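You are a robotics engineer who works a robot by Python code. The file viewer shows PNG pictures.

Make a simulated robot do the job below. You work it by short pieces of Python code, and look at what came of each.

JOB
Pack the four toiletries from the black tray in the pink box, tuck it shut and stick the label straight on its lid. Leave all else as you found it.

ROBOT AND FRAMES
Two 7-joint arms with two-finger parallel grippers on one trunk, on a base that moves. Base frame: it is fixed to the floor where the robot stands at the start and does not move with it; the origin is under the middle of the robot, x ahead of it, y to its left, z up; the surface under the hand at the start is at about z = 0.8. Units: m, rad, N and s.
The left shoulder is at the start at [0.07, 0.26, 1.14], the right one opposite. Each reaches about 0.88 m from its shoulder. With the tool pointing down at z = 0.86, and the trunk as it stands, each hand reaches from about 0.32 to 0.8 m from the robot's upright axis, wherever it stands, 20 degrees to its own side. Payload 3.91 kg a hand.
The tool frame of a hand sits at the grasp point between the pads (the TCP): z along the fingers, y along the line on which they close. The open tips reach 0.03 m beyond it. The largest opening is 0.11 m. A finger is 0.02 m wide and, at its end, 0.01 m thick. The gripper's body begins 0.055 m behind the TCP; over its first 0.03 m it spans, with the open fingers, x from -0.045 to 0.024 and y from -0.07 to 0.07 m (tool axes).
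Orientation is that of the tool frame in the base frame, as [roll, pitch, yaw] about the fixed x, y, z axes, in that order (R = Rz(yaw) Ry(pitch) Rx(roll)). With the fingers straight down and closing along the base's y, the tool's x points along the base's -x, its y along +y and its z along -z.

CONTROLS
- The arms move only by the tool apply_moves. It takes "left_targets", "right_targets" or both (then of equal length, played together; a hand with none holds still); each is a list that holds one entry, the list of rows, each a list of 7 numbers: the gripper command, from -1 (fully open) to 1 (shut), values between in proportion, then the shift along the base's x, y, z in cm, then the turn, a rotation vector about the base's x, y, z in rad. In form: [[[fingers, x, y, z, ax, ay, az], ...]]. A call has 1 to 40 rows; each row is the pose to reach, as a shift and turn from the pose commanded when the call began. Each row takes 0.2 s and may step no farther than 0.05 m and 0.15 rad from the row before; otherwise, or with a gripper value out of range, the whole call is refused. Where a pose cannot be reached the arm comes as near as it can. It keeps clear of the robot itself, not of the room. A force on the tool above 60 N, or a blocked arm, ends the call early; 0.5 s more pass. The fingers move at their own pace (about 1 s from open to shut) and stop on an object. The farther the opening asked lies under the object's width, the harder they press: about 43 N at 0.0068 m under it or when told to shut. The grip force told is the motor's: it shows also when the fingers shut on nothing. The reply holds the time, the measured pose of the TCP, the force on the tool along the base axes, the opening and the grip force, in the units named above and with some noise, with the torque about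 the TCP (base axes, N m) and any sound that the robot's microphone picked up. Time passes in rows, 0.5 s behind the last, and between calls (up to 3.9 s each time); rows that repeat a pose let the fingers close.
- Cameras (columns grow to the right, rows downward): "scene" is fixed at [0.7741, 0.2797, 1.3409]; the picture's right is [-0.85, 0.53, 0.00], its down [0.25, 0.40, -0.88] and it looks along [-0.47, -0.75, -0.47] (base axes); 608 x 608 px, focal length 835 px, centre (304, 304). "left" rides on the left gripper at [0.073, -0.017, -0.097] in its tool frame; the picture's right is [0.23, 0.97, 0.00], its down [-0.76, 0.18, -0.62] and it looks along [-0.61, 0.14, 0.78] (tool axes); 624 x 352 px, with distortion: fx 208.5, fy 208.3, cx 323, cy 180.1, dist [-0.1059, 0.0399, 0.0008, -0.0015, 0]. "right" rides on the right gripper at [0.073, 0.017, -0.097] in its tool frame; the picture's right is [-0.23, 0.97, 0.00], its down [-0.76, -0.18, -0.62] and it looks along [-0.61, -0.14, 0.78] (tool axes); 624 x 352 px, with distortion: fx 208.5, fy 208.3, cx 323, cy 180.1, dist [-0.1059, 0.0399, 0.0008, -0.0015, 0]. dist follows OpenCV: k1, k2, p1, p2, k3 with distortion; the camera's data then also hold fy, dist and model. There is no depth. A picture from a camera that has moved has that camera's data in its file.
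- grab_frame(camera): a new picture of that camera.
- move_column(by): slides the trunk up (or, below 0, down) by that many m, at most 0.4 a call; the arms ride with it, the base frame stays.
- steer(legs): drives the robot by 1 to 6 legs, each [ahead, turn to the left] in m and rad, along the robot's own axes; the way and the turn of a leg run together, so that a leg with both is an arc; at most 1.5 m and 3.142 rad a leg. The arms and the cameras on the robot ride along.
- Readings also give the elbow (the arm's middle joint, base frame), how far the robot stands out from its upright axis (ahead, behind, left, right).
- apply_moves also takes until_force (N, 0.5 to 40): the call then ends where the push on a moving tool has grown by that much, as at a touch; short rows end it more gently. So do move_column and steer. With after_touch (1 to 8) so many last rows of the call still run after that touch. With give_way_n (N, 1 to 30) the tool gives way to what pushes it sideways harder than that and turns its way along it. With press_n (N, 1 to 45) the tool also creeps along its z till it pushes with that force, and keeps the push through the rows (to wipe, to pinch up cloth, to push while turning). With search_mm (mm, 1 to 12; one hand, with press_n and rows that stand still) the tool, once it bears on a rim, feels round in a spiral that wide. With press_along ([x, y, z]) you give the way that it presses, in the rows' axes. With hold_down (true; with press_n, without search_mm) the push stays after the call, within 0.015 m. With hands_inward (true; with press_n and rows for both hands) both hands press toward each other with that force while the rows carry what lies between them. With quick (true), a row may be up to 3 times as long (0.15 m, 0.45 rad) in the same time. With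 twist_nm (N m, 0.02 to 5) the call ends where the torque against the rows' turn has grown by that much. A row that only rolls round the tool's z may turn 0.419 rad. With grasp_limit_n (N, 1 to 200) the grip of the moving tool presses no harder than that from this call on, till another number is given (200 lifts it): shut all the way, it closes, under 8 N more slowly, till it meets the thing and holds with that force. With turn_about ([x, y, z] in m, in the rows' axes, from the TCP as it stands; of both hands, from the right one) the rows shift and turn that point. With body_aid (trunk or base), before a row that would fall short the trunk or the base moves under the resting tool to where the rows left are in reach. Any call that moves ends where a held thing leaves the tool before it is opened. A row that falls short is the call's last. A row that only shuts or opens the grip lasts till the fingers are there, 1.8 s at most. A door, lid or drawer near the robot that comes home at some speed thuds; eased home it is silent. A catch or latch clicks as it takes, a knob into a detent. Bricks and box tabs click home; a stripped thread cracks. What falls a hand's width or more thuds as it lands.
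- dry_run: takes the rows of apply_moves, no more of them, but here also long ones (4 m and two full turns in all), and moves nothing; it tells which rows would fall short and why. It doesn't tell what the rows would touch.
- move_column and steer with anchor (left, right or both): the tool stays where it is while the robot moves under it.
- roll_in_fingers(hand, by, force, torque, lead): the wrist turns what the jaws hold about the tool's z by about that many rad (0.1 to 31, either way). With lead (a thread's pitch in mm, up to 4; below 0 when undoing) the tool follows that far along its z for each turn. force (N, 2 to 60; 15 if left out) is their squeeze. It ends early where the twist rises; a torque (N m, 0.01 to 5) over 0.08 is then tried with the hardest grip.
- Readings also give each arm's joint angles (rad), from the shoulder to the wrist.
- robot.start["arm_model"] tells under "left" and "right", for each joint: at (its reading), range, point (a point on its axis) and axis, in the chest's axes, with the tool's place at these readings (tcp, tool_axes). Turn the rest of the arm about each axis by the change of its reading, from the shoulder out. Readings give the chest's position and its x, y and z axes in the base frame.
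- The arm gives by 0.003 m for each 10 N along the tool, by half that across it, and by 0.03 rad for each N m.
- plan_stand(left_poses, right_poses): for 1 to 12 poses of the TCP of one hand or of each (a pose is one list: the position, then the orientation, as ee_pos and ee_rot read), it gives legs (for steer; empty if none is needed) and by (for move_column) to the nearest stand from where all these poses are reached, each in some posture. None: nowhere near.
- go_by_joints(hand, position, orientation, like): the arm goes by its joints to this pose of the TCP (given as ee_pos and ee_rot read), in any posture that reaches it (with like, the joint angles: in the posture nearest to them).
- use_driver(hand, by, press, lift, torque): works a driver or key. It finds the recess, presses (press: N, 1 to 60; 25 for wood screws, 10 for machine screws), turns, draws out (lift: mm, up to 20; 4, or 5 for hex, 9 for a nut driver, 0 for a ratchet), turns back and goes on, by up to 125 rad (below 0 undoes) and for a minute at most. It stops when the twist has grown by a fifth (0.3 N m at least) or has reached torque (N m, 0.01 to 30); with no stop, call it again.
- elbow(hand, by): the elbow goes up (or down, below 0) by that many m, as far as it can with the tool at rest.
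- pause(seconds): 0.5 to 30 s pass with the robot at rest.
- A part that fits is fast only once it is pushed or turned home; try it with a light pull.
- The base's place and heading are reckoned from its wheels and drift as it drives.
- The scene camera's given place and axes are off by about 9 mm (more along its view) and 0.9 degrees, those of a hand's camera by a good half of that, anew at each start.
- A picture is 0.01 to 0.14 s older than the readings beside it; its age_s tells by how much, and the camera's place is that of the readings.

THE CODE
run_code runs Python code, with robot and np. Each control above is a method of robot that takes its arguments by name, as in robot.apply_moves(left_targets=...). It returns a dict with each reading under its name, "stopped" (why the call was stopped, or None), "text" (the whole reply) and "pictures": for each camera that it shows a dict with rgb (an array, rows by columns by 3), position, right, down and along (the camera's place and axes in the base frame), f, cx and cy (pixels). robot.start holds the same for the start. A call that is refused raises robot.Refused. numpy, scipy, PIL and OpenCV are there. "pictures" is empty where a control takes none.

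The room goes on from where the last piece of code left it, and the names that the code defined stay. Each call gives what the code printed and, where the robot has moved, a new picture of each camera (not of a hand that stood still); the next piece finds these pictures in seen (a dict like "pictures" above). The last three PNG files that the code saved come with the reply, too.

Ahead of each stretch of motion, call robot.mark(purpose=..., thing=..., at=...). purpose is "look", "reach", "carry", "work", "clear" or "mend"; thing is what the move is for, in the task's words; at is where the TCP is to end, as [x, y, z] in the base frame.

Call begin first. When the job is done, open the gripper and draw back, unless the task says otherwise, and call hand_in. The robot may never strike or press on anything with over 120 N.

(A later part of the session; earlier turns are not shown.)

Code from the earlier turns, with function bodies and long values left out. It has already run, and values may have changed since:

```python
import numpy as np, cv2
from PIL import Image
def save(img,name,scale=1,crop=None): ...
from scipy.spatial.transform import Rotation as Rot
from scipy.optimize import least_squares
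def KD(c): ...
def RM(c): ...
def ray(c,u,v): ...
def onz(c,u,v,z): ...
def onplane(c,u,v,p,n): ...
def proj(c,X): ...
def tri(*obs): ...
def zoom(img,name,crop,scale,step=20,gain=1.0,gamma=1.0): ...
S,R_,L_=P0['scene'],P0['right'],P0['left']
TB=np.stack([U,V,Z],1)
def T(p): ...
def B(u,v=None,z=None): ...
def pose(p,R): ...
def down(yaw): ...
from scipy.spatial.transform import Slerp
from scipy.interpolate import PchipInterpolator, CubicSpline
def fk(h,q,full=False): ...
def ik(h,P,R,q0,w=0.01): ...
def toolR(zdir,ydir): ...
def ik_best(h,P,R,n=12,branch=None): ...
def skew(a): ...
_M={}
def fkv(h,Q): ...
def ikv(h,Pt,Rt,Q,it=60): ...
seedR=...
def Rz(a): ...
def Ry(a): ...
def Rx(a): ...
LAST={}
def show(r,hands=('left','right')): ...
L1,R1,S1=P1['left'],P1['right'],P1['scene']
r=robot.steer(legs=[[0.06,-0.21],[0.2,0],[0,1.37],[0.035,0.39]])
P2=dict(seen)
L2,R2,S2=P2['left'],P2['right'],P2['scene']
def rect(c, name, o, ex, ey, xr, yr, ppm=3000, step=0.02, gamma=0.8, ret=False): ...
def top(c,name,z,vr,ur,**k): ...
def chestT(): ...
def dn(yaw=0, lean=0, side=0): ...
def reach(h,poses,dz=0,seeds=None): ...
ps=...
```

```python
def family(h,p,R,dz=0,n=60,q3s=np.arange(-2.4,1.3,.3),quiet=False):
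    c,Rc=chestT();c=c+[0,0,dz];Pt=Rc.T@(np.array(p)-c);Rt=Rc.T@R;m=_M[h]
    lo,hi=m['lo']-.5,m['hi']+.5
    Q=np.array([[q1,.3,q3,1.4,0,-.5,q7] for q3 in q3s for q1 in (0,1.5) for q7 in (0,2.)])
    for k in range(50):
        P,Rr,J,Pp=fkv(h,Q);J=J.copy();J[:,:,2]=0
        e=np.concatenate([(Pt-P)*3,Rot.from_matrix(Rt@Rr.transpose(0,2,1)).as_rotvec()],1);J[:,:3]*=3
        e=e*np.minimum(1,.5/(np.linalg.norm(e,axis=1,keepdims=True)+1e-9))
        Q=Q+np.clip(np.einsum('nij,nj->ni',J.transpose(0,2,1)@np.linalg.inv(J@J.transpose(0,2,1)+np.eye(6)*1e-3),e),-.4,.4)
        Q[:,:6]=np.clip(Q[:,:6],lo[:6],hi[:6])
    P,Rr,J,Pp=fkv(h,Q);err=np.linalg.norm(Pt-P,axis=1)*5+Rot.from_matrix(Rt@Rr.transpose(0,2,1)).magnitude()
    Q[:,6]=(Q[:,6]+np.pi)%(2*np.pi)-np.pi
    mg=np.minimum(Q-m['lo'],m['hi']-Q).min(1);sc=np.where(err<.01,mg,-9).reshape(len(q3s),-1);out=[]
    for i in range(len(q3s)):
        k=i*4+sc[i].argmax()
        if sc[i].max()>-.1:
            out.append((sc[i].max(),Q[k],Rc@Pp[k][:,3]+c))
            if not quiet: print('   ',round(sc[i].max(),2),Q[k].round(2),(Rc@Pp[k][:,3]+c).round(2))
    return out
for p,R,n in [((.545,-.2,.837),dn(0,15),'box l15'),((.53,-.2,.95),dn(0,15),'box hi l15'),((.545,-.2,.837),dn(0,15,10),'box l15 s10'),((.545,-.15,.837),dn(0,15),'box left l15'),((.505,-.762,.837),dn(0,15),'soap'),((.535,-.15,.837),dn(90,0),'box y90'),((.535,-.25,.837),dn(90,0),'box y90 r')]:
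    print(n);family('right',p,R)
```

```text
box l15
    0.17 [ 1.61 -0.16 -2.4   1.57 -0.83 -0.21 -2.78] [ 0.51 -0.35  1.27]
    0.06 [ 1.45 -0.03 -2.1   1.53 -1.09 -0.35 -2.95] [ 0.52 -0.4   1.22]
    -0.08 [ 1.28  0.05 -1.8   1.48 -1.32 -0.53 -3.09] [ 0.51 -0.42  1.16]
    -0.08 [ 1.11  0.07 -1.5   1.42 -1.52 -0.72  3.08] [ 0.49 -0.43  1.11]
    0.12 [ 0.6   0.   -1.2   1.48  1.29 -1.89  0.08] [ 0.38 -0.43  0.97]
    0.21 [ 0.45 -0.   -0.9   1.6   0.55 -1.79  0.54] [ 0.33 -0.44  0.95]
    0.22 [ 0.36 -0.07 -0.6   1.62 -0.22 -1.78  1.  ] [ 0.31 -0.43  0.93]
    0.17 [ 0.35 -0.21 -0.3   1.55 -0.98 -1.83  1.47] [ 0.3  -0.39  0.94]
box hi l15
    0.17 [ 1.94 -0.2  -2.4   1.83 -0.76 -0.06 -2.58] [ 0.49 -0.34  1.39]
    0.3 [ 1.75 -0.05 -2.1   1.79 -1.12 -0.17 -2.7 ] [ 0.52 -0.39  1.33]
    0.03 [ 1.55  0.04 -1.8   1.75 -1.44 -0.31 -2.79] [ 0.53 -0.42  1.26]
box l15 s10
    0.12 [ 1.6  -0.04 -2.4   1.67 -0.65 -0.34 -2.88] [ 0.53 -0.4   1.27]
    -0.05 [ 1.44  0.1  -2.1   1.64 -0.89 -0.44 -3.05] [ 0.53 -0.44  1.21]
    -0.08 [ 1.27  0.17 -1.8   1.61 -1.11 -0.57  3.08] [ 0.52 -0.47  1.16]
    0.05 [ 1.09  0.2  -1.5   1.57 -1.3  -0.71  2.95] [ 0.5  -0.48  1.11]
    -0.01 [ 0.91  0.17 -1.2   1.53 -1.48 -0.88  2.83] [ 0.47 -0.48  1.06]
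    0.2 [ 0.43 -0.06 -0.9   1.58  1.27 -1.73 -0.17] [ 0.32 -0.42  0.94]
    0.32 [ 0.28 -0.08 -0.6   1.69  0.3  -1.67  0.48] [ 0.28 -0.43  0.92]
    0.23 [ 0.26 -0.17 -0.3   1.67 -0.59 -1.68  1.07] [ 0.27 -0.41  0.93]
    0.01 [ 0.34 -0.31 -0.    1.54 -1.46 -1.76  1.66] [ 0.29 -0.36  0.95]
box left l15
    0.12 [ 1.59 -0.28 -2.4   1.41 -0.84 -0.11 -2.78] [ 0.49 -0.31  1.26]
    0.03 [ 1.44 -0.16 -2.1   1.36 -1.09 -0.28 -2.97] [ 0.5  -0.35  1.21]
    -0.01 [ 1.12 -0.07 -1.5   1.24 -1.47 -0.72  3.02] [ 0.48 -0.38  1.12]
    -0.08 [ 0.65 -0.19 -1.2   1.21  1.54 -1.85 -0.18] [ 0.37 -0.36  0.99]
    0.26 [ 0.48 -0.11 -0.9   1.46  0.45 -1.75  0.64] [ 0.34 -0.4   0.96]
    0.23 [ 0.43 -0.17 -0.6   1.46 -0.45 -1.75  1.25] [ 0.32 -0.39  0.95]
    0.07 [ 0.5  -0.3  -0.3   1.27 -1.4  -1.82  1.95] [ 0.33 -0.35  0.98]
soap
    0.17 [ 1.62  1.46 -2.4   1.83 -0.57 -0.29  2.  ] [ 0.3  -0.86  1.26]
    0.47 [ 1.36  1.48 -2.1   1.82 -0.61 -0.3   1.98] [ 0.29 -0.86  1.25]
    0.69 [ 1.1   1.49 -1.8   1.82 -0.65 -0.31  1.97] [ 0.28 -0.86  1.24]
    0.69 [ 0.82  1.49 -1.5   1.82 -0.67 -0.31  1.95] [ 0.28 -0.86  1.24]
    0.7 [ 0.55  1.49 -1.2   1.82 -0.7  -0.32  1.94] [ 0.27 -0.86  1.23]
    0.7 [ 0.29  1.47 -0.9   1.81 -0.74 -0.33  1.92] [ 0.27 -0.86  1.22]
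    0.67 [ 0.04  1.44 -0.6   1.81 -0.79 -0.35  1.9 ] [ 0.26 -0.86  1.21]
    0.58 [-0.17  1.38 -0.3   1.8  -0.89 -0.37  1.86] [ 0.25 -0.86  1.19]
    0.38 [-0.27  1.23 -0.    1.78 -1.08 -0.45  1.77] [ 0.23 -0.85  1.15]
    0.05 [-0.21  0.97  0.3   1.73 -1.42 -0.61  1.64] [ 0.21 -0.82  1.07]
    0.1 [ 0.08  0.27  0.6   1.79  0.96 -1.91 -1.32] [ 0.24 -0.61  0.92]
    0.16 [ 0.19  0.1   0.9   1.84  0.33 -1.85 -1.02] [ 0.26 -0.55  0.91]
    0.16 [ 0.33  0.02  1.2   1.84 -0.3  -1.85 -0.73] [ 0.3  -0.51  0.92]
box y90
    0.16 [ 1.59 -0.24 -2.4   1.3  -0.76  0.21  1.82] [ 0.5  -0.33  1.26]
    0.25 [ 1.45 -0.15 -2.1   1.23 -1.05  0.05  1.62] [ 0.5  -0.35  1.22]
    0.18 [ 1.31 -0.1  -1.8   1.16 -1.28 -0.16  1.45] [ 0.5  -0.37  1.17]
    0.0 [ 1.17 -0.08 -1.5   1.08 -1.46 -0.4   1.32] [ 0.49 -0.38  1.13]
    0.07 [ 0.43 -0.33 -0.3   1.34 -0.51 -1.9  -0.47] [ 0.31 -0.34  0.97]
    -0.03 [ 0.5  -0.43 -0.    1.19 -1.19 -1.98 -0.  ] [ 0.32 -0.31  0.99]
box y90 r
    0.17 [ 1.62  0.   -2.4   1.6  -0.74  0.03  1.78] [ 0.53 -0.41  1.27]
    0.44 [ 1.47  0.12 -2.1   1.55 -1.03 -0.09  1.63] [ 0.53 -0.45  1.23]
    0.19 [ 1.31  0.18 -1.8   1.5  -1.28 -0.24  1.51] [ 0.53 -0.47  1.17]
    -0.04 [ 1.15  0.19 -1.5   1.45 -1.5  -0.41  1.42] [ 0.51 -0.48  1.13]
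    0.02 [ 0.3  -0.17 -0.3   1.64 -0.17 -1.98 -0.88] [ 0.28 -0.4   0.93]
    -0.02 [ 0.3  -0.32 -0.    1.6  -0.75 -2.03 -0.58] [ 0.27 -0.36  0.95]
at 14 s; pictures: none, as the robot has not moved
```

```python
CMD={};GRIP={'left':-1.,'right':-1.}
def meas(h,r=None):
    r=r or LAST['r'];return T(r[h+'_ee_pos']),TB.T@Rot.from_euler('xyz',r[h+'_ee_rot']).as_matrix()
def sync(hs=('left','right')):
    for h in hs: CMD[h]=meas(h)
def G(w): return float(np.clip(1-2*w/.11,-1,1))
def dense(h,wps,N=600,smooth=True):
    p0,R0=CMD[h];ps=[p0];Rs=[R0];gs=[GRIP[h]]
    for w in wps:
        ps.append(np.array(w[0],float) if w[0] is not None else ps[-1]);Rs.append(w[1] if len(w)>1 and w[1] is not None else Rs[-1]);gs.append(w[2] if len(w)>2 and w[2] is not None else gs[-1])
    ps=np.array(ps);Rs=Rot.from_matrix(np.array(Rs))
    d=np.maximum(np.linalg.norm(np.diff(ps,axis=0),axis=1)/.05,(Rs[1:]*Rs[:-1].inv()).magnitude()/.15)+1e-3
    return ps,Rs,gs,d
def plan(L=None,R=None,v=.042,w=.13,hold=0,smooth=True,ease=True):
    hs={h:x for h,x in (('left',L),('right',R)) if x};D={h:dense(h,x) for h,x in hs.items()}
    if len(D)==2 and len(L)==len(R):
        dd=np.maximum(D['left'][3],D['right'][3]);D={h:D[h][:3]+(dd,) for h in D}
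    s=np.linspace(0,1,1500);F={};cost=np.zeros(len(s)-1)
    for h,(ps,Rs,gs,d) in D.items():
        k=np.r_[0,np.cumsum(d)]/d.sum();k[-1]=1
        fp=PchipInterpolator(k,ps) if smooth and len(k)>2 else (lambda x,k=k,ps=ps:np.stack([np.interp(x,k,ps[:,i]) for i in range(3)],-1))
        fr=Slerp(k,Rs);F[h]=(fp,fr,k,gs);rr=fr(s)
        cost=np.maximum(cost,np.maximum(np.linalg.norm(np.diff(fp(s),axis=0),axis=1)/v,(rr[1:]*rr[:-1].inv()).magnitude()/w))
    C=np.r_[0,np.cumsum(cost+1e-9)]
    n=max(1,int(np.ceil(C[-1])))
    while True:
        st=np.minimum(1,np.minimum(np.arange(1,n+1)/2.2,np.arange(n,0,-1)/3.)) if ease else np.ones(n)
        if st.sum()>=C[-1]-1e-6 : break
        n+=1
    si=np.clip(np.interp(np.cumsum(st)/st.sum()*C[-1],C,s),0,1);si[-1]=1;si=np.r_[si,[1]*hold];out={}
    for h,(fp,fr,k,gs) in F.items():
        out[h]=[(fp(x),fr(x).as_matrix(),gs[int(np.clip(np.searchsorted(k,x-1e-9),1,len(k)-1))]) for x in si]
    return out
def rows_of(pl):
    kw={}
    for h,tr in pl.items():
        p0,R0=CMD[h]
        kw[h+'_targets']=[[[float(g)]+(B(p-p0)*100).tolist()+(TB@Rot.from_matrix(R@R0.T).as_rotvec()).tolist() for p,R,g in tr]]
    return kw
def dry(pl):
    n=len(next(iter(pl.values())));idx=np.unique(np.linspace(0,n-1,min(n,40)).round().astype(int))
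    r=robot.dry_run(**rows_of({h:[tr[i] for i in idx] for h,tr in pl.items()}));print('dry',n,'rows:',r['text']);return r
def run(pl,quiet=False,**kw):
    n=len(next(iter(pl.values())))
    for a in range(0,n,40):
        part={h:tr[a:a+40] for h,tr in pl.items()}
        r=robot.apply_moves(**rows_of(part),**kw);LAST['r']=r
        for h,tr in part.items():
            CMD[h]=(tr[-1][0],tr[-1][1]);GRIP[h]=tr[-1][2]
        if r['stopped']:
            sync(part.keys());break
    if not quiet:
        show(r,tuple(pl.keys()))
        for h in pl:
            p,R=meas(h);print('   err',h,((p-CMD[h][0])*1000).round(1),round(Rot.from_matrix(R@CMD[h][1].T).magnitude(),3))
    return r
def mv(L=None,R=None,v=.042,w=.13,hold=0,smooth=True,ease=True,**kw): return run(plan(L,R,v,w,hold,smooth,ease),**kw)
def grip(h,g,n=1,**kw): return run({h:[(CMD[h][0],CMD[h][1],g)]*n},**kw)
def mark(purpose,thing,p): robot.mark(purpose=purpose,thing=thing,at=[round(float(x),4) for x in B(p)])
def gbj(h,p,R,like):
    ps=pose(B(p),TB@R);r=robot.go_by_joints(hand=h,position=ps[:3],orientation=ps[3:],like=list(map(float,like)));show(r,(h,));CMD[h]=(np.array(p,float),R)
    if r['stopped']: sync((h,))
    return r
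sync()
family('right',(.512,-.762,.94),dn(0,0),q3s=np.array([-2.1,-1.8,-1.5]))
family('left',(.53,.05,1.0),dn(-80,12))
dry(plan(L=[((.50,-.05,1.15),dn(-45,5)),((.53,.05,1.0),dn(-80,12))]))
mark('reach','soap in the black tray',(.512,-.762,.94))
gbj('right',(.512,-.762,.94),dn(0,0),[1.3,1.5,-1.8,1.95,-.95,0.,2.1])
```

```text
0.2 [ 1.79  1.44 -2.1   1.8  -1.26 -0.04  2.11] [ 0.31 -0.85  1.28]
    0.15 [ 1.54  1.45 -1.8   1.79 -1.32 -0.06  2.09] [ 0.31 -0.85  1.27]
    0.1 [ 1.28  1.45 -1.5   1.78 -1.36 -0.08  2.08] [ 0.3  -0.86  1.26]
    0.17 [ 1.98  0.47 -2.4   1.78 -0.67  0.3   1.28] [0.36 0.22 1.4 ]
    0.47 [ 1.83  0.56 -2.1   1.75 -0.95  0.23  1.18] [0.35 0.24 1.35]
    0.27 [ 1.67  0.61 -1.8   1.72 -1.2   0.15  1.11] [0.35 0.26 1.3 ]
    0.04 [ 1.49  0.62 -1.5   1.68 -1.42  0.05  1.05] [0.34 0.26 1.26]
dry 15 rows: left hand would fall short: row 4, 5, 6, 7, 8, 9, 10, 11, 12, 13, 14, 15 (row 4: joint 3, 7 at its end (1 is at the shoulder); short by 0.01 m and 0.07 rad; another posture of the arm reaches the last pose; with body_aid the robot looks for a place from which the rows are in reach)
t 18.5 stopped: None
  right T [ 0.5133 -0.7618  0.9396] rot [-3.14, 0.0, 2.795] F [-0.1 -0.   0. ] tq [-0.02, 0.0, 0.01] open 0.1099 gf 0.0 q [ 1.58  1.45 -1.86  1.78 -1.3  -0.06  2.09]
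at 19 s; pictures: scene, right
```

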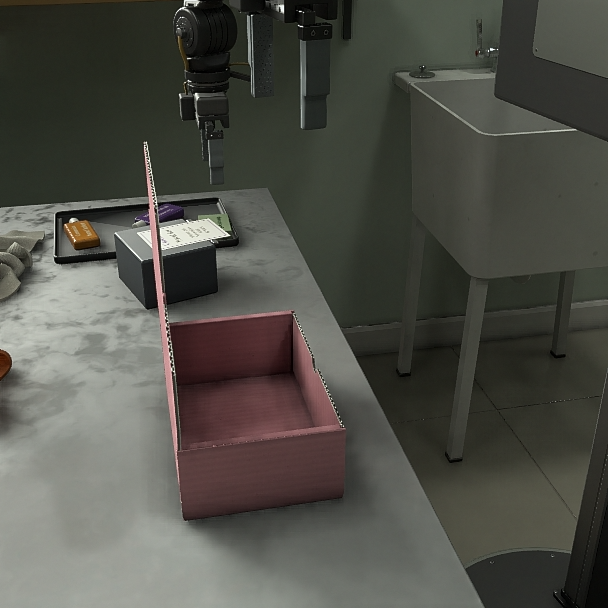

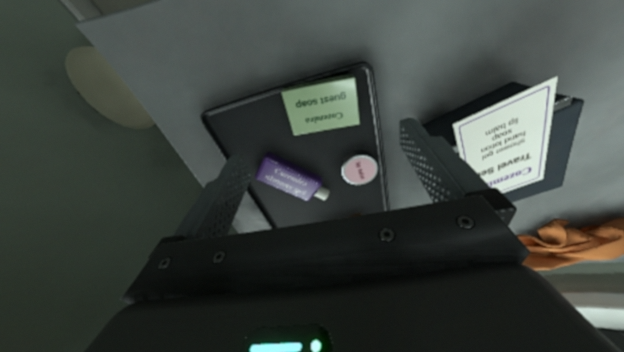

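```python
P3=dict(seen);R3=P3['right'];POSE3=meas('right')
zoom(R3['rgb'],'r1.png',(190,50,450,230),5,step=10,gamma=.7)
zoom(R3['rgb'],'r2.png',(420,60,600,220),6,step=10,gamma=.9)
def overlay(c,pts,segs,name,crop,scale,gamma=.7,img=None):
    zoom(c['rgb'] if img is None else img,name,crop,scale,step=10 if scale>=5 else 20,gamma=gamma);a=np.array(Image.open(name))
    def px(P): return ((proj(c,np.atleast_2d(P)@TB.T)-[crop[0],crop[1]]+.5)*scale)
    for s in segs:
        Pp=px(np.linspace(s[0],s[1],12));cv2.polylines(a,[Pp.round().astype(np.int32)],False,(0,255,0),1)
    for p in pts: cv2.circle(a,tuple(px(p)[0].round().astype(int).tolist()),3,(255,0,0),1)
    Image.fromarray(a).save(name)
def boxsegs(lo,hi,p=np.zeros(3),R=np.eye(3)):
    c=np.array([[x,y,z] for x in (lo[0],hi[0]) for y in (lo[1],hi[1]) for z in (lo[2],hi[2])])@R.T+p
    return [(c[i],c[j]) for i in range(8) for j in range(i+1,8) if bin(i^j).count('1')==1]
def fingers(p,R,w=.11): return boxsegs((-.01,w/2,0),(.01,w/2+.01,.03),p,R)+boxsegs((-.01,-w/2-.01,0),(.01,-w/2,.03),p,R)
overlay(R1,[],fingers(T(np.array(R1['position']))*0+np.zeros(3),np.eye(3))[:0],'tmp.png',(0,0,10,10),1)
overlay(R3,[],fingers(*POSE3),'r3.png',(180,100,470,240),4)
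```

```text
at 19 s; pictures: r2.png, tmp.png, r3.png
```

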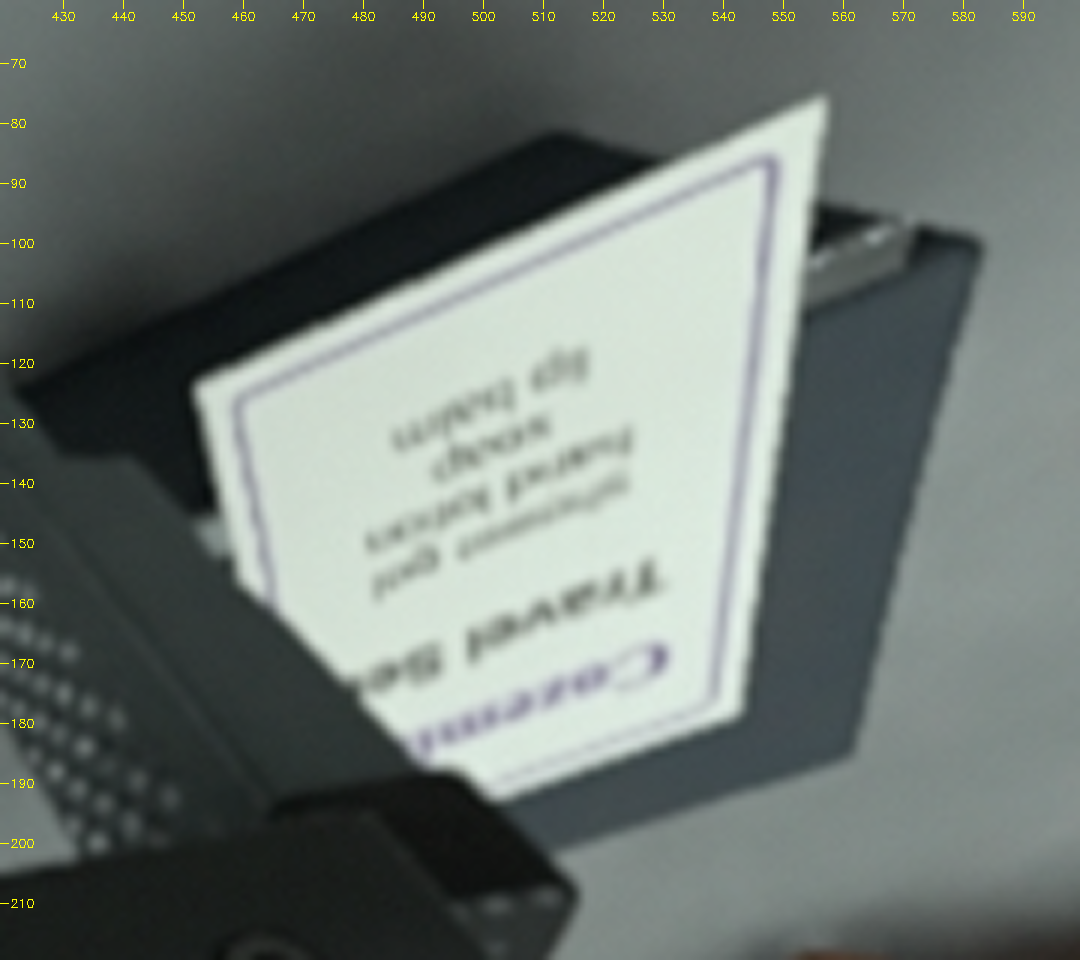

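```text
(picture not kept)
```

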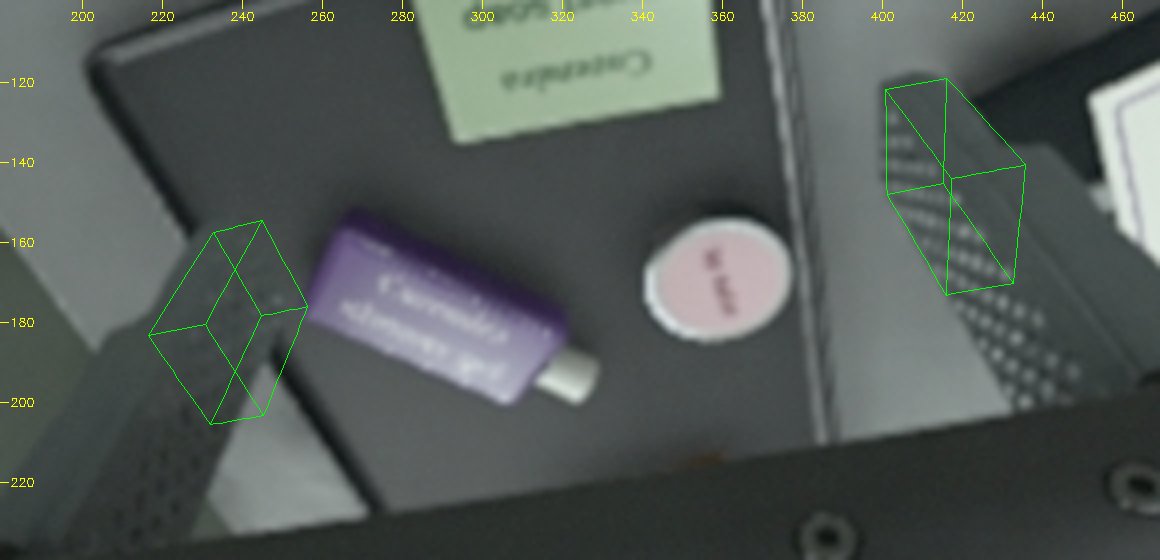

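```python
import os;os.remove('tmp.png')
def triT(*o):
    X,e=tri(*o);return T(X).round(4),e
for n,a,b in [('soap fl',(264.3,56.4),(354.8,77.3)),('soap fr',(218.3,58.3),(280.8,91.5)),('soap br',(225.8,90.8),(293,135.5)),('soap bl',(268.6,88.8),(359.5,124)),('tin',(270.2,123),(359,169.3)),
              ('lab fl',(358.5,71.5),(557.5,75)),('lab fr',(308,90.5),(451.3,123)),('lab bl',(375.5,139),(543.5,178.5)),('blk bl',(388.3,147.3),(562,185.5)),('blk fl',(377.5,90),(583.5,100)),('tray fr',(165,64.5),(200.5,114.5))]:
    print(n,triT((R2,*a),(R3,*b)))
zoom(R3['rgb'],'r1.png',(190,50,450,230),5,step=10,gamma=.7)
top(R3,'r2.png',.825,(-.66,-.92),(.45,.70),ppm=4000,gamma=.7,step=.01)
```

```text
soap fl (array([ 0.4882, -0.7241,  0.8239]), [0.0014, 0.0014])
soap fr (array([ 0.4845, -0.7964,  0.8296]), [0.0005, 0.0005])
soap br (array([ 0.5359, -0.8017,  0.8234]), [0.0005, 0.0005])
soap bl (array([ 0.5381, -0.7263,  0.8234]), [0.0005, 0.0005])
tin (array([ 0.601 , -0.7349,  0.8211]), [0.0004, 0.0004])
lab fl (array([ 0.5069, -0.5808,  0.8752]), [0.0007, 0.0007])
lab fr (array([ 0.53  , -0.6541,  0.8757]), [0.0003, 0.0003])
lab bl (array([ 0.6149, -0.5453,  0.8757]), [0.0005, 0.0005])
blk bl (array([ 0.6322, -0.52  ,  0.8745]), [0.0001, 0.0001])
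blk fl (array([ 0.5338, -0.5502,  0.8729]), [0.0005, 0.0005])
tray fr (array([ 0.4882, -0.8948,  0.8187]), [0.0, 0.0])
at 19 s; pictures: r1.png, r2.png
```

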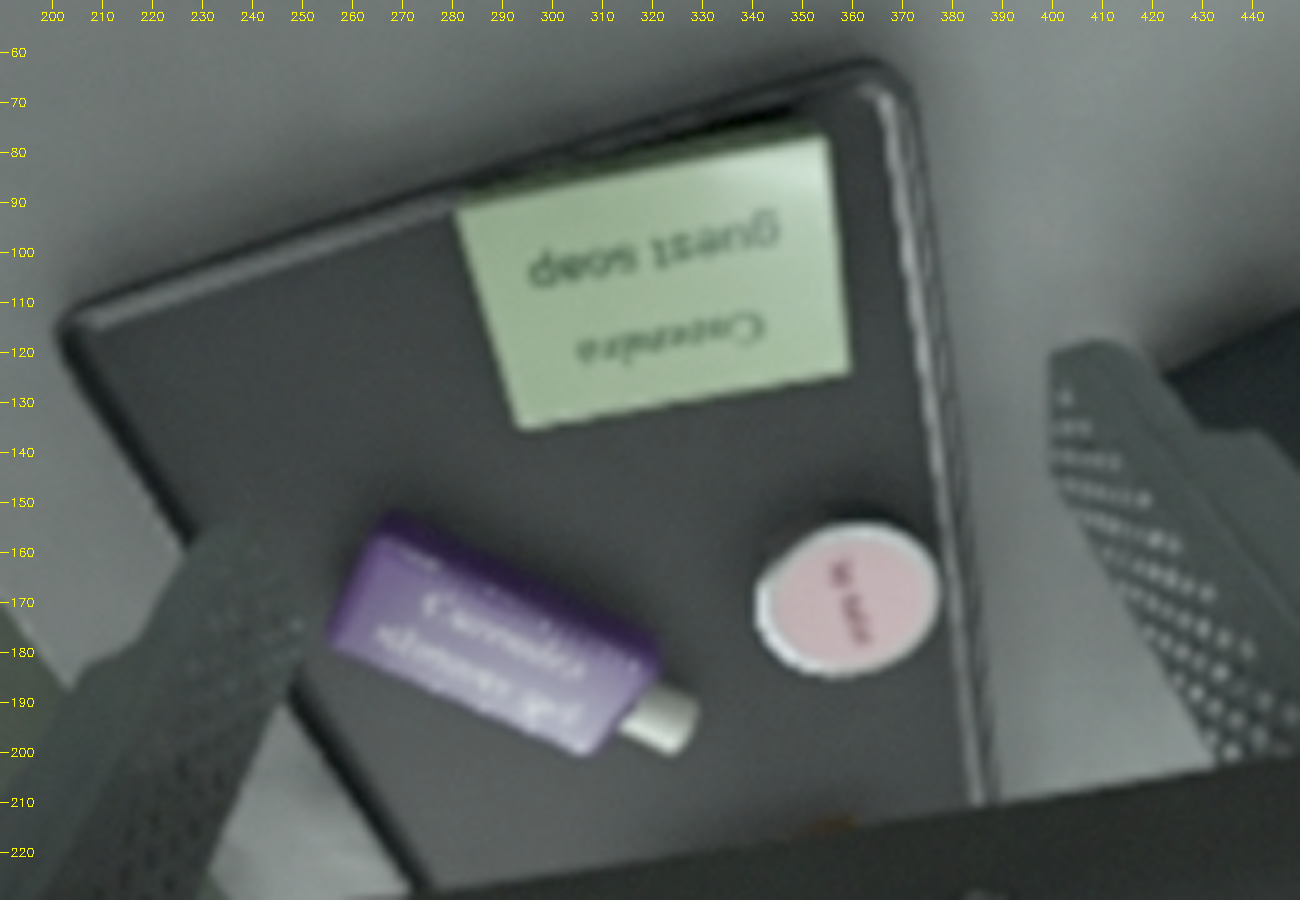

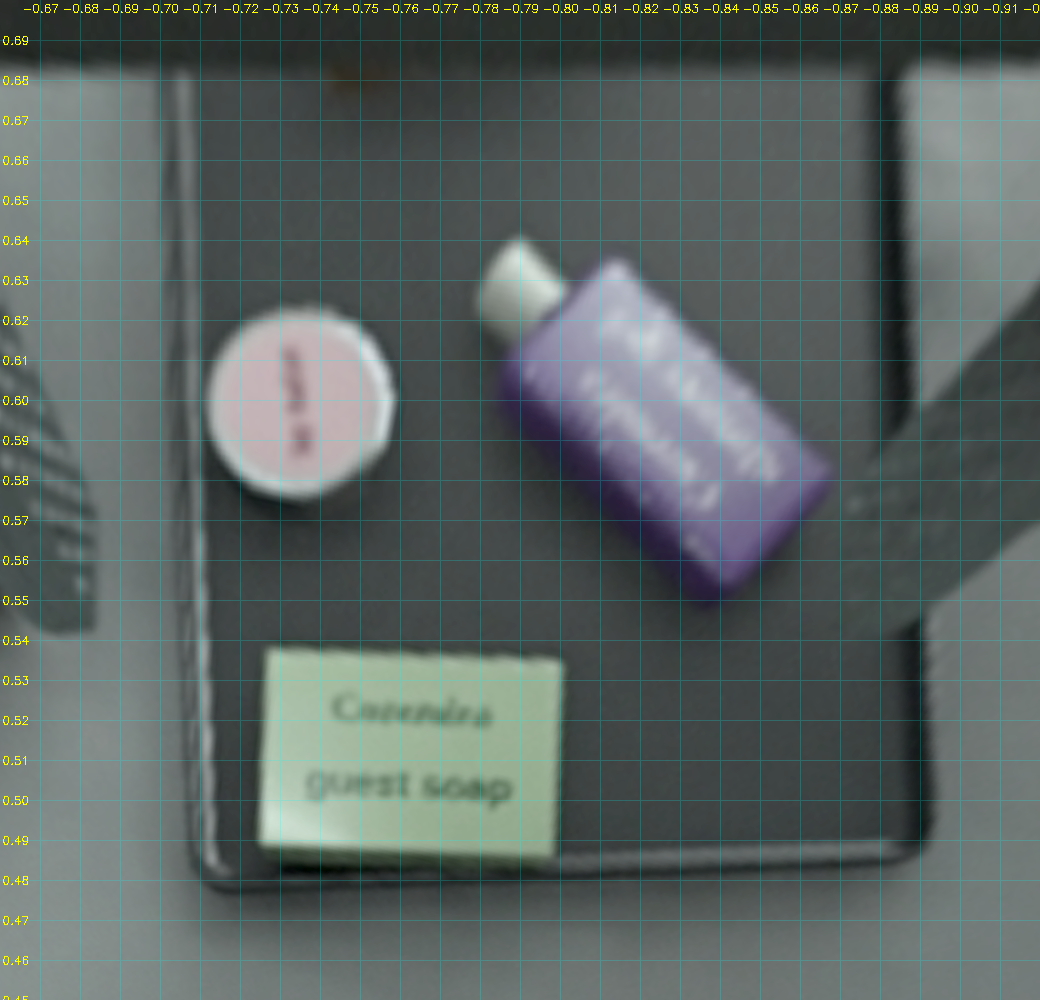

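```python
def jpath(h,q1,n=9):
    c,Rc=chestT();q0=np.array(LAST['r'][h+'_joint angles']);Q=np.linspace(q0,q1,n);P,R,J,Pp=fkv(h,Q)
    for i in range(n):
        p=Rc@P[i]+c;Rr=Rc@R[i];print(p.round(3),'cam',(p+Rr@[.085,0,-.097]).round(3),'z',Rr[:,2].round(2),'elb',(Rc@Pp[i][:,3]+c).round(2))
f=family('left',(.52,.05,1.02),dn(-85,12),q3s=np.array([-2.1]))
jpath('left',f[0][1])
```

```text
0.47 [ 1.87  0.57 -2.1   1.8  -0.97  0.26  1.13] [0.34 0.25 1.37]
[ 0.496 -0.201  1.183] cam [ 0.413 -0.217  1.28 ] z [-0. -0. -1.] elb [ 0.33 -0.03  1.55]
[ 0.51  -0.179  1.174] cam [ 0.448 -0.231  1.274] z [ 0.   -0.06 -1.  ] elb [0.34 0.01 1.54]
[ 0.522 -0.154  1.162] cam [ 0.501 -0.225  1.268] z [ 0.01 -0.12 -0.99] elb [0.36 0.05 1.52]
[ 0.532 -0.126  1.146] cam [ 0.558 -0.19   1.255] z [ 0.01 -0.16 -0.99] elb [0.36 0.08 1.5 ]
[ 0.539 -0.095  1.126] cam [ 0.604 -0.128  1.233] z [ 0.02 -0.19 -0.98] elb [0.37 0.12 1.47]
[ 0.542 -0.061  1.103] cam [ 0.624 -0.048  1.202] z [ 0.02 -0.21 -0.98] elb [0.37 0.16 1.45]
[ 0.54  -0.025  1.078] cam [0.613 0.035 1.165] z [ 0.03 -0.22 -0.98] elb [0.37 0.19 1.42]
[0.533 0.012 1.05 ] cam [0.571 0.106 1.129] z [ 0.03 -0.22 -0.98] elb [0.36 0.22 1.39]
[0.52 0.05 1.02] cam [0.511 0.153 1.097] z [ 0.02 -0.21 -0.98] elb [0.34 0.25 1.37]
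at 19 s; pictures: none, as the robot has not moved
```

```python
f=family('left',(.505,.05,1.02),dn(-85,12),q3s=np.array([-2.1]))
mark('reach','left dust flap of the pink box (making room over the box)',(.505,.05,1.02))
gbj('left',(.505,.05,1.02),dn(-85,12),f[0][1])
mark('reach','soap',(.513,-.7625,.839))
Rs=dn(-2.3)
mv(R=[((.513,-.7625,.862),Rs,G(.084))],v=.025,hold=1)
r=mv(R=[((.513,-.7625,.839),Rs)],v=.01,until_force=4)
```

```text
0.47 [ 1.88  0.6  -2.1   1.86 -0.97  0.24  1.16] [0.34 0.26 1.37]
t 23.2 stopped: None
  left T [0.5065 0.0491 1.0204] rot [-3.141, 0.211, 1.31] F [-0.4  0.3 -0.6] tq [0.01, -0.01, -0.02] open 0.1098 gf 0.1 q [ 1.86  0.61 -2.04  1.86 -1.02  0.23  1.15]
t 24.7 stopped: None
  right T [ 0.5132 -0.7621  0.8623] rot [-3.138, -0.001, 2.752] F [-1.2 -0.1  0.7] tq [0.01, -0.01, 0.01] open 0.0837 gf 0.0 q [ 1.43  1.36 -1.99  1.67 -1.02 -0.08  2.09]
  > right joints allow a turn about the tool's z of: [0.873, -5.061]
   err right [0.2 0.4 0.3] 0.004
t 26.1 stopped: None
  right T [ 0.5132 -0.7629  0.8382] rot [-3.138, -0.001, 2.752] F [ 0.2  0.2 -0.3] tq [0.01, 0.0, 0.03] open 0.0837 gf 0.0 q [ 1.37  1.33 -2.    1.63 -0.95 -0.09  2.09]
  > right joints allow a turn about the tool's z of: [0.873, -5.061]
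   err right [ 0.2 -0.4 -0.8] 0.004
at 26 s; pictures: scene, right, left
```

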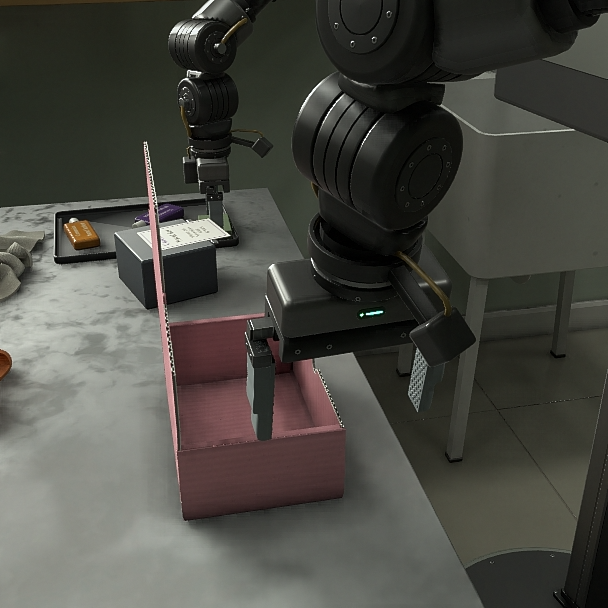

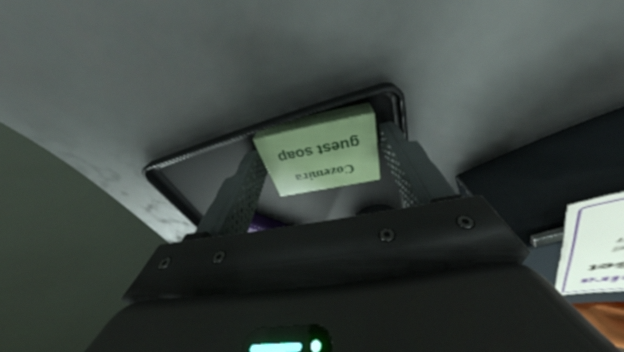

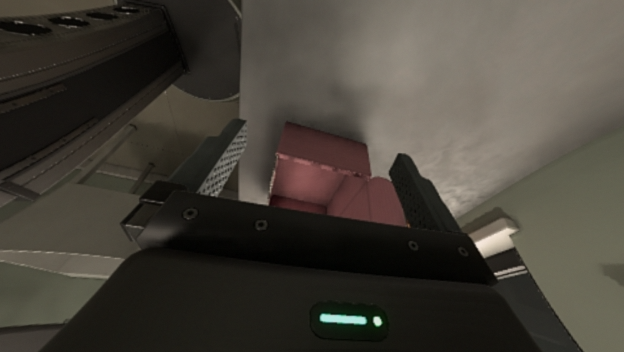

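```python
P4=dict(seen);L4,R4=P4['left'],P4['right'];POSE4={h:meas(h) for h in ('left','right')}
zoom(L4['rgb'],'l1.png',(255,110,425,235),7,step=10,gamma=.6)
zoom(L2['rgb'],'l2.png',(170,15,400,225),5,step=10,gamma=.6)
zoom(R2['rgb'],'r1.png',(460,10,624,220),6,step=10,gamma=.6)
```

```text
at 26 s; pictures: l1.png, l2.png, r1.png
```

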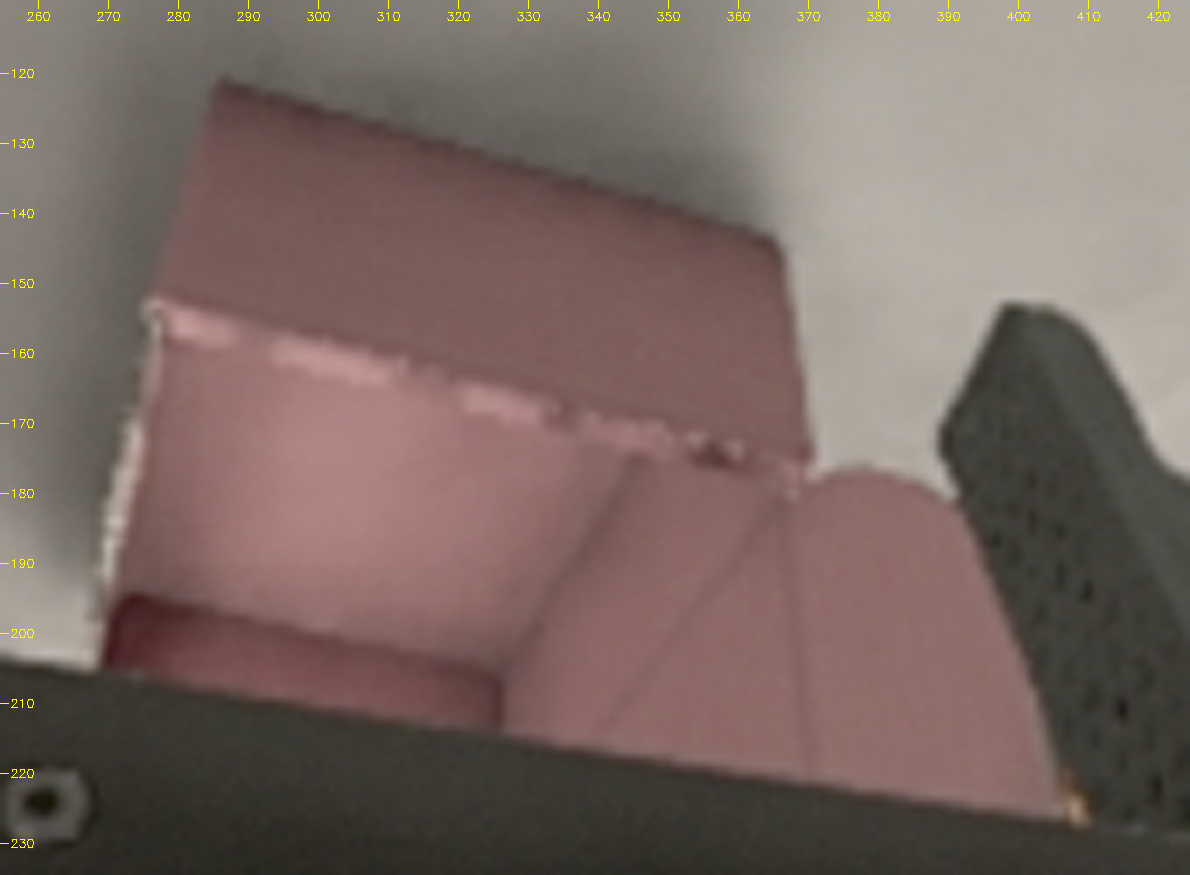

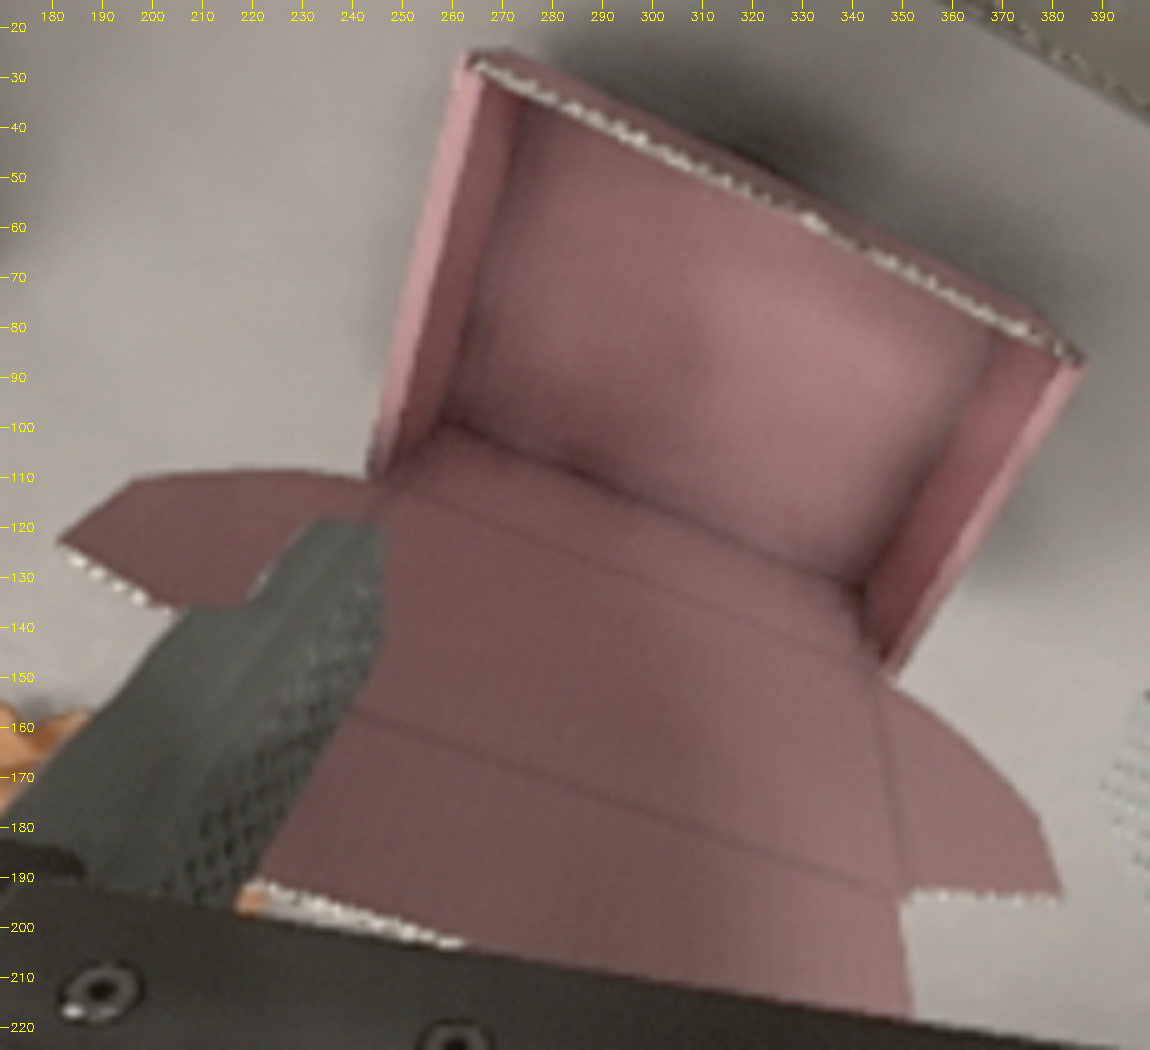

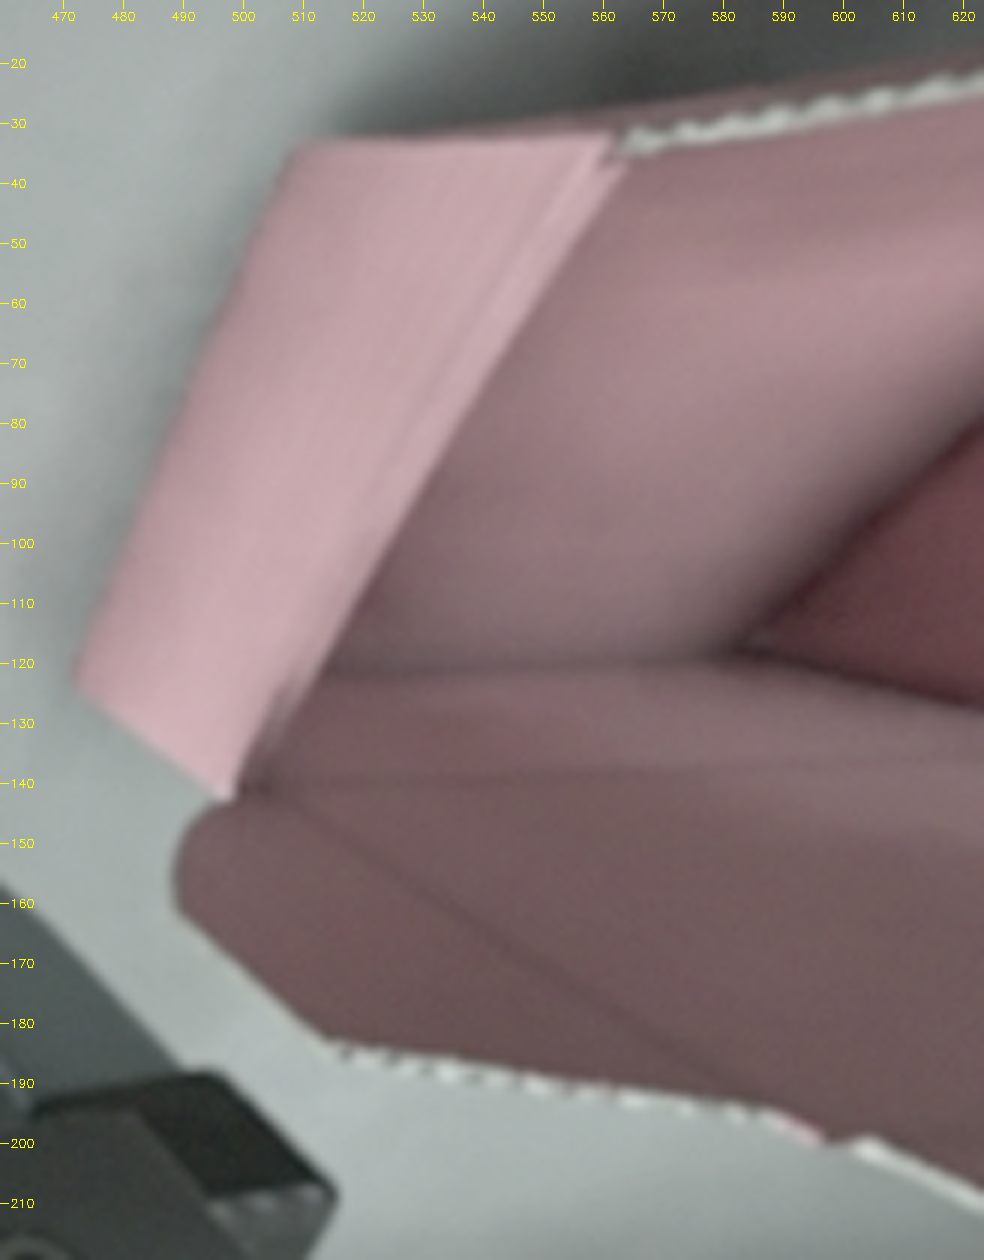

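```python
MOUNT={'right':np.array([.073,.017,-.097]),'left':np.array([.073,-.017,-.097])}
def camR_tool(h):
    c=robot.start['pictures'][h];Rt=Rot.from_euler('xyz',robot.start[h+'_ee_rot']).as_matrix()
    s=1 if h=='right' else -1
    Rm=np.array([[-.23*s,.97,0],[-.76,-.18*s,-.62],[-.61,-.14*s,.78]]).T
    return Rot.from_matrix(Rt.T@RM(c)).as_matrix(),Rt.T@(c['position']-np.array(robot.start[h+'_ee_pos'])),Rm
for h in MOUNT: print(h,camR_tool(h)[0].round(3).tolist(),camR_tool(h)[1])
def corr(c,e):
    # e: 3 shift + 3 turn in the camera's own axes
    c=dict(c);Rm=Rot.from_matrix(RM(c)).as_matrix();c['position']=c['position']+Rm@e[:3];Rm=Rm@Rot.from_rotvec(e[3:]).as_matrix()
    c['right'],c['down'],c['along']=Rm.T;return c
def toolcam(h):
    c=dict(robot.start['pictures'][h]);s=1 if h=='right' else -1
    rr=np.array([-.2265*s,.974,0]);al=np.array([-.6068,-.1412*s,.7822]);c['right']=rr;c['along']=al;c['down']=np.cross(al,rr);c['position']=MOUNT[h];return c
OBS=[ # camera, which, stand, {name:(u,v)}
 (S,'scene',0,dict(FLt=(345.3,428.8),FLb=(342.8,497),BLb=(183.3,519.8),BLt=(177.2,451),FRt=(293,309.8),iFR=(292,371),labfl=(230.3,235),labfr=(208,217.7),labbr=(136.3,232),blkbl=(142,260.5),soapfr=(226,213.3),soapbr=(197.6,214.6),soapfl=(231.3,230.3))),
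 (R_,'right',0,dict(FRt=(292,30),FLt=(594,73.5),BRt=(288.5,193.5),iBR=(303,156),labbl=(95.5,168),blkbl=(129.5,181.5))),
 (L_,'left',0,dict(BLt=(131,127),BLb=(165,106),FLb=(181,10),dLu=(112,202),dLd=(144,172))),
 (L2,'left',2,dict(FRt=(262,24.5),FLt=(387,86),BRt=(242.3,109.5),BLt=(348.3,150.5),iBR=(259,99),iBL=(342,132),dRu=(180.5,123),dRd=(196,110.5),dLu=(382,194.5),dLd=(377.5,178),lidL=(350,194),blkbl=(141.5,76))),
 (R2,'right',2,dict(FRt=(561,31.5),FRb=(509,33.5),BRb=(471.5,123),BRt=(498,143),iBL=(581,118),dRu=(514,183),dRd=(489,161),lidR=(587,195),soapfl=(264.3,56.4),soapfr=(218.3,58.3),soapbr=(225.8,90.8),soapbl=(268.6,88.8),labfl=(358.5,71.5),labfr=(308,90.5),labbl=(375.5,139),labbr=(333,152.5),blkbl=(388.3,147.3))),
 (R3,'right',2,dict(soapfl=(354.8,77.3),soapfr=(280.8,91.5),soapbr=(293,135.5),soapbl=(359.5,124),labfl=(557.5,75),labfr=(451.3,123),labbl=(543.5,178.5),blkbl=(562,185.5))),
 (R4,'right',2,dict(soapbr=(280,196.5),soapbl=(380.5,179.5),soapfr=(253,137.5),soapfl=(375,112.5),labfr=(567,205))),
 (L4,'left',2,dict(FLb=(285.5,120.5),BLb=(366,143.5),FLt=(275.3,151.8),BLt=(370.8,175),iFR=(273,194.5),iBR=(326.5,206.5))),
]
FING={'right':[((.0095,.055,.0295),(399.5,120)),((-.0095,.055,.0295),(399,145)),((.0095,-.055,.0295),(242,154.5)),((-.0095,-.055,.0295),(252,174))],
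      'left':[((.0095,-.055,.0295),(246.3,120)),((-.0095,-.055,.0295),(246,144)),((.0095,.055,.0295),(398,153)),((-.0095,.055,.0295),(388.5,172))]}
free=['labfl','labfr','labbl','labbr','blkbl','soapfl','soapfr','soapbl','soapbr']
f0=np.array([(.507,-.581,.875),(.53,-.654,.875),(.615,-.545,.875),(.638,-.62,.875),(.632,-.52,.875),(.488,-.724,.824),(.485,-.8,.824),(.538,-.726,.824),(.536,-.8,.824)])
names=['u','v','yaw','L','D','H','z0','wt','lw','ll','dw','du','dd','lean']
x0=np.r_[.54,-.2,0,.24,.152,.075,.8,.011,.21,.15,.07,.125,.07,0, np.zeros(3),np.zeros(18),f0.ravel()]
def boxpts(b):
    u,v,yaw,Lx,D,H,z0,wt,lw,ll,dw,du,dd,lean=b;P={}
    for fb,a in (('F',-1),('B',1)):
        for lr,s in (('L',1),('R',-1)):
            P[fb+lr+'t']=(a*D/2,s*Lx/2,H);P[fb+lr+'b']=(a*D/2,s*Lx/2,.0007);P['i'+fb+lr]=(a*(D/2-.003),s*(Lx/2-wt),.003)
    for lr,s in (('L',1),('R',-1)):
        for n,y,z in (('d%su',lw/2+dw,du),('d%sd',lw/2+dw,dd),('lid%s',lw/2,ll)): P[n%lr]=(D/2-.002+z*np.sin(lean),s*y,H+z*np.cos(lean))
    return {k:Rz(yaw)@np.array(p)+[u,v,z0] for k,p in P.items()}
def res(x,verbose=False):
    P=boxpts(x[:14]);od=x[14:17];E=dict(scene=x[17:23],right=x[23:29],left=x[29:35]);P.update(zip(free,x[35:].reshape(-1,3)));out=[]
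    for c,h,st,ob in OBS:
        cc=corr(c,E[h]);X=np.array([P[k] for k in ob])
        if st==0: X=(X-[.54,-.2,0])@Rz(od[2]).T+[.54+od[0],-.2+od[1],0]
        e=proj(cc,X@TB.T)-np.array(list(ob.values()));out+=list(e.ravel()/.7)
        if verbose: print(h,st,{k:q.round(1).tolist() for k,q in zip(ob,e)})
    for h in FING:
        e=proj(corr(toolcam(h),E[h]),[a for a,b in FING[h]])-np.array([b for a,b in FING[h]]);out+=list(e.ravel()/1.)
        if verbose: print('fing',h,e.round(1).tolist())
    out+=list(E['scene']/[.005,.005,.008,.01,.01,.01])+list(E['right']/[.003,.003,.004,.006,.006,.006])+list(E['left']/[.003,.003,.004,.006,.006,.006])+list(od/[.02,.02,.03])
    return np.array(out)
s=least_squares(res,x0,loss='soft_l1',x_scale=.01);res(s.x,True);XB=s.x
print(dict(zip(names,s.x[:14].round(4).tolist())));print('odo',s.x[14:17],'\nscene',s.x[17:23],'\nright',s.x[23:29],'\nleft',s.x[29:35]);print(dict(zip(free,s.x[35:].reshape(-1,3).round(4).tolist())))
```

```text
right [[-0.224, -0.763, -0.606], [0.975, -0.174, -0.141], [0.002, -0.623, 0.783]] [ 0.0725  0.0185 -0.0977]
left [[0.227, -0.761, -0.608], [0.974, 0.177, 0.143], [-0.001, -0.624, 0.781]] [ 0.0722 -0.0149 -0.0965]
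scene 0 {'FLt': [-0.3, 0.2], 'FLb': [0.1, -0.3], 'BLb': [-0.1, 0.1], 'BLt': [0.0, -0.2], 'FRt': [0.3, -0.2], 'iFR': [1.1, 0.8], 'labfl': [-0.6, -0.2], 'labfr': [0.3, -0.5], 'labbr': [-0.3, -0.1], 'blkbl': [0.2, 0.1], 'soapfr': [0.9, 0.3], 'soapbr': [-0.6, 0.2], 'soapfl': [-0.7, -0.0]}
right 0 {'FRt': [0.5, 0.4], 'FLt': [-0.1, 0.3], 'BRt': [-0.2, -0.8], 'iBR': [0.6, -1.1], 'labbl': [-0.0, 0.2], 'blkbl': [-0.3, 0.1]}
left 0 {'BLt': [-0.4, -0.0], 'BLb': [0.1, 1.3], 'FLb': [0.2, -0.5], 'dLu': [-0.3, -0.8], 'dLd': [0.3, 0.0]}
left 2 {'FRt': [-0.4, -0.2], 'FLt': [0.5, 0.2], 'BRt': [-0.2, 0.4], 'BLt': [0.6, 0.8], 'iBR': [-0.9, -0.4], 'iBL': [0.2, 0.7], 'dRu': [-0.4, 0.2], 'dRd': [0.2, -0.0], 'dLu': [0.3, -0.2], 'dLd': [-0.3, -0.6], 'lidL': [0.5, -2.6], 'blkbl': [0.1, 0.3]}
right 2 {'FRt': [-0.2, 0.2], 'FRb': [0.1, -0.6], 'BRb': [0.0, 0.1], 'BRt': [-0.8, -1.4], 'iBL': [2.3, 0.2], 'dRu': [-1.3, 1.6], 'dRd': [0.3, 1.7], 'lidR': [0.1, 0.3], 'soapfl': [-0.2, 1.4], 'soapfr': [0.2, 0.4], 'soapbr': [-0.0, -0.5], 'soapbl': [-0.1, 0.8], 'labfl': [-0.0, 1.0], 'labfr': [0.7, -0.1], 'labbl': [-0.2, 0.6], 'labbr': [0.1, -0.4], 'blkbl': [0.4, 0.6]}
right 2 {'soapfl': [-0.3, -1.3], 'soapfr': [-0.7, -1.4], 'soapbr': [-0.2, -0.8], 'soapbl': [-0.3, -0.5], 'labfl': [-0.1, -0.8], 'labfr': [0.7, -0.4], 'labbl': [0.1, -0.6], 'blkbl': [-0.2, -0.3]}
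right 2 {'soapbr': [0.2, 0.5], 'soapbl': [0.2, 0.0], 'soapfr': [0.2, 0.6], 'soapfl': [0.2, -0.0], 'labfr': [-0.3, 0.2]}
left 2 {'FLb': [-0.4, 0.0], 'BLb': [0.4, 0.2], 'FLt': [0.5, 0.3], 'BLt': [-0.0, 1.2], 'iFR': [-1.7, -0.5], 'iBR': [0.5, -0.6]}
fing right [[0.2, -0.1], [1.0, 0.5], [-1.4, -1.1], [-0.1, 0.2]]
fing left [[0.3, 0.2], [0.2, 0.5], [-0.2, -0.7], [-1.0, 0.3]]
{'u': 0.5445, 'v': -0.2014, 'yaw': 0.0062, 'L': 0.2396, 'D': 0.155, 'H': 0.0818, 'z0': 0.7989, 'wt': 0.0117, 'lw': 0.2152, 'll': 0.1399, 'dw': 0.0712, 'du': 0.1165, 'dd': 0.0657, 'lean': 0.0209}
odo [-0.0024  0.0033  0.0004] 
scene [ 0.0022 -0.0029 -0.0071  0.0066 -0.0059 -0.0053] 
right [ 0.0018  0.0013  0.0024 -0.0001  0.0043  0.0003] 
left [-0.0001  0.0031 -0.0051  0.0003  0.0007 -0.0007]
{'labfl': [0.5104, -0.5773, 0.8728], 'labfr': [0.5333, -0.6503, 0.8729], 'labbl': [0.6184, -0.542, 0.8742], 'labbr': [0.6418, -0.6148, 0.873], 'blkbl': [0.6367, -0.5152, 0.8721], 'soapfl': [0.4923, -0.7222, 0.8185], 'soapfr': [0.4889, -0.7975, 0.8178], 'soapbl': [0.543, -0.7242, 0.818], 'soapbr': [0.5392, -0.8, 0.8187]}
at 26 s; pictures: none, as the robot has not moved
```

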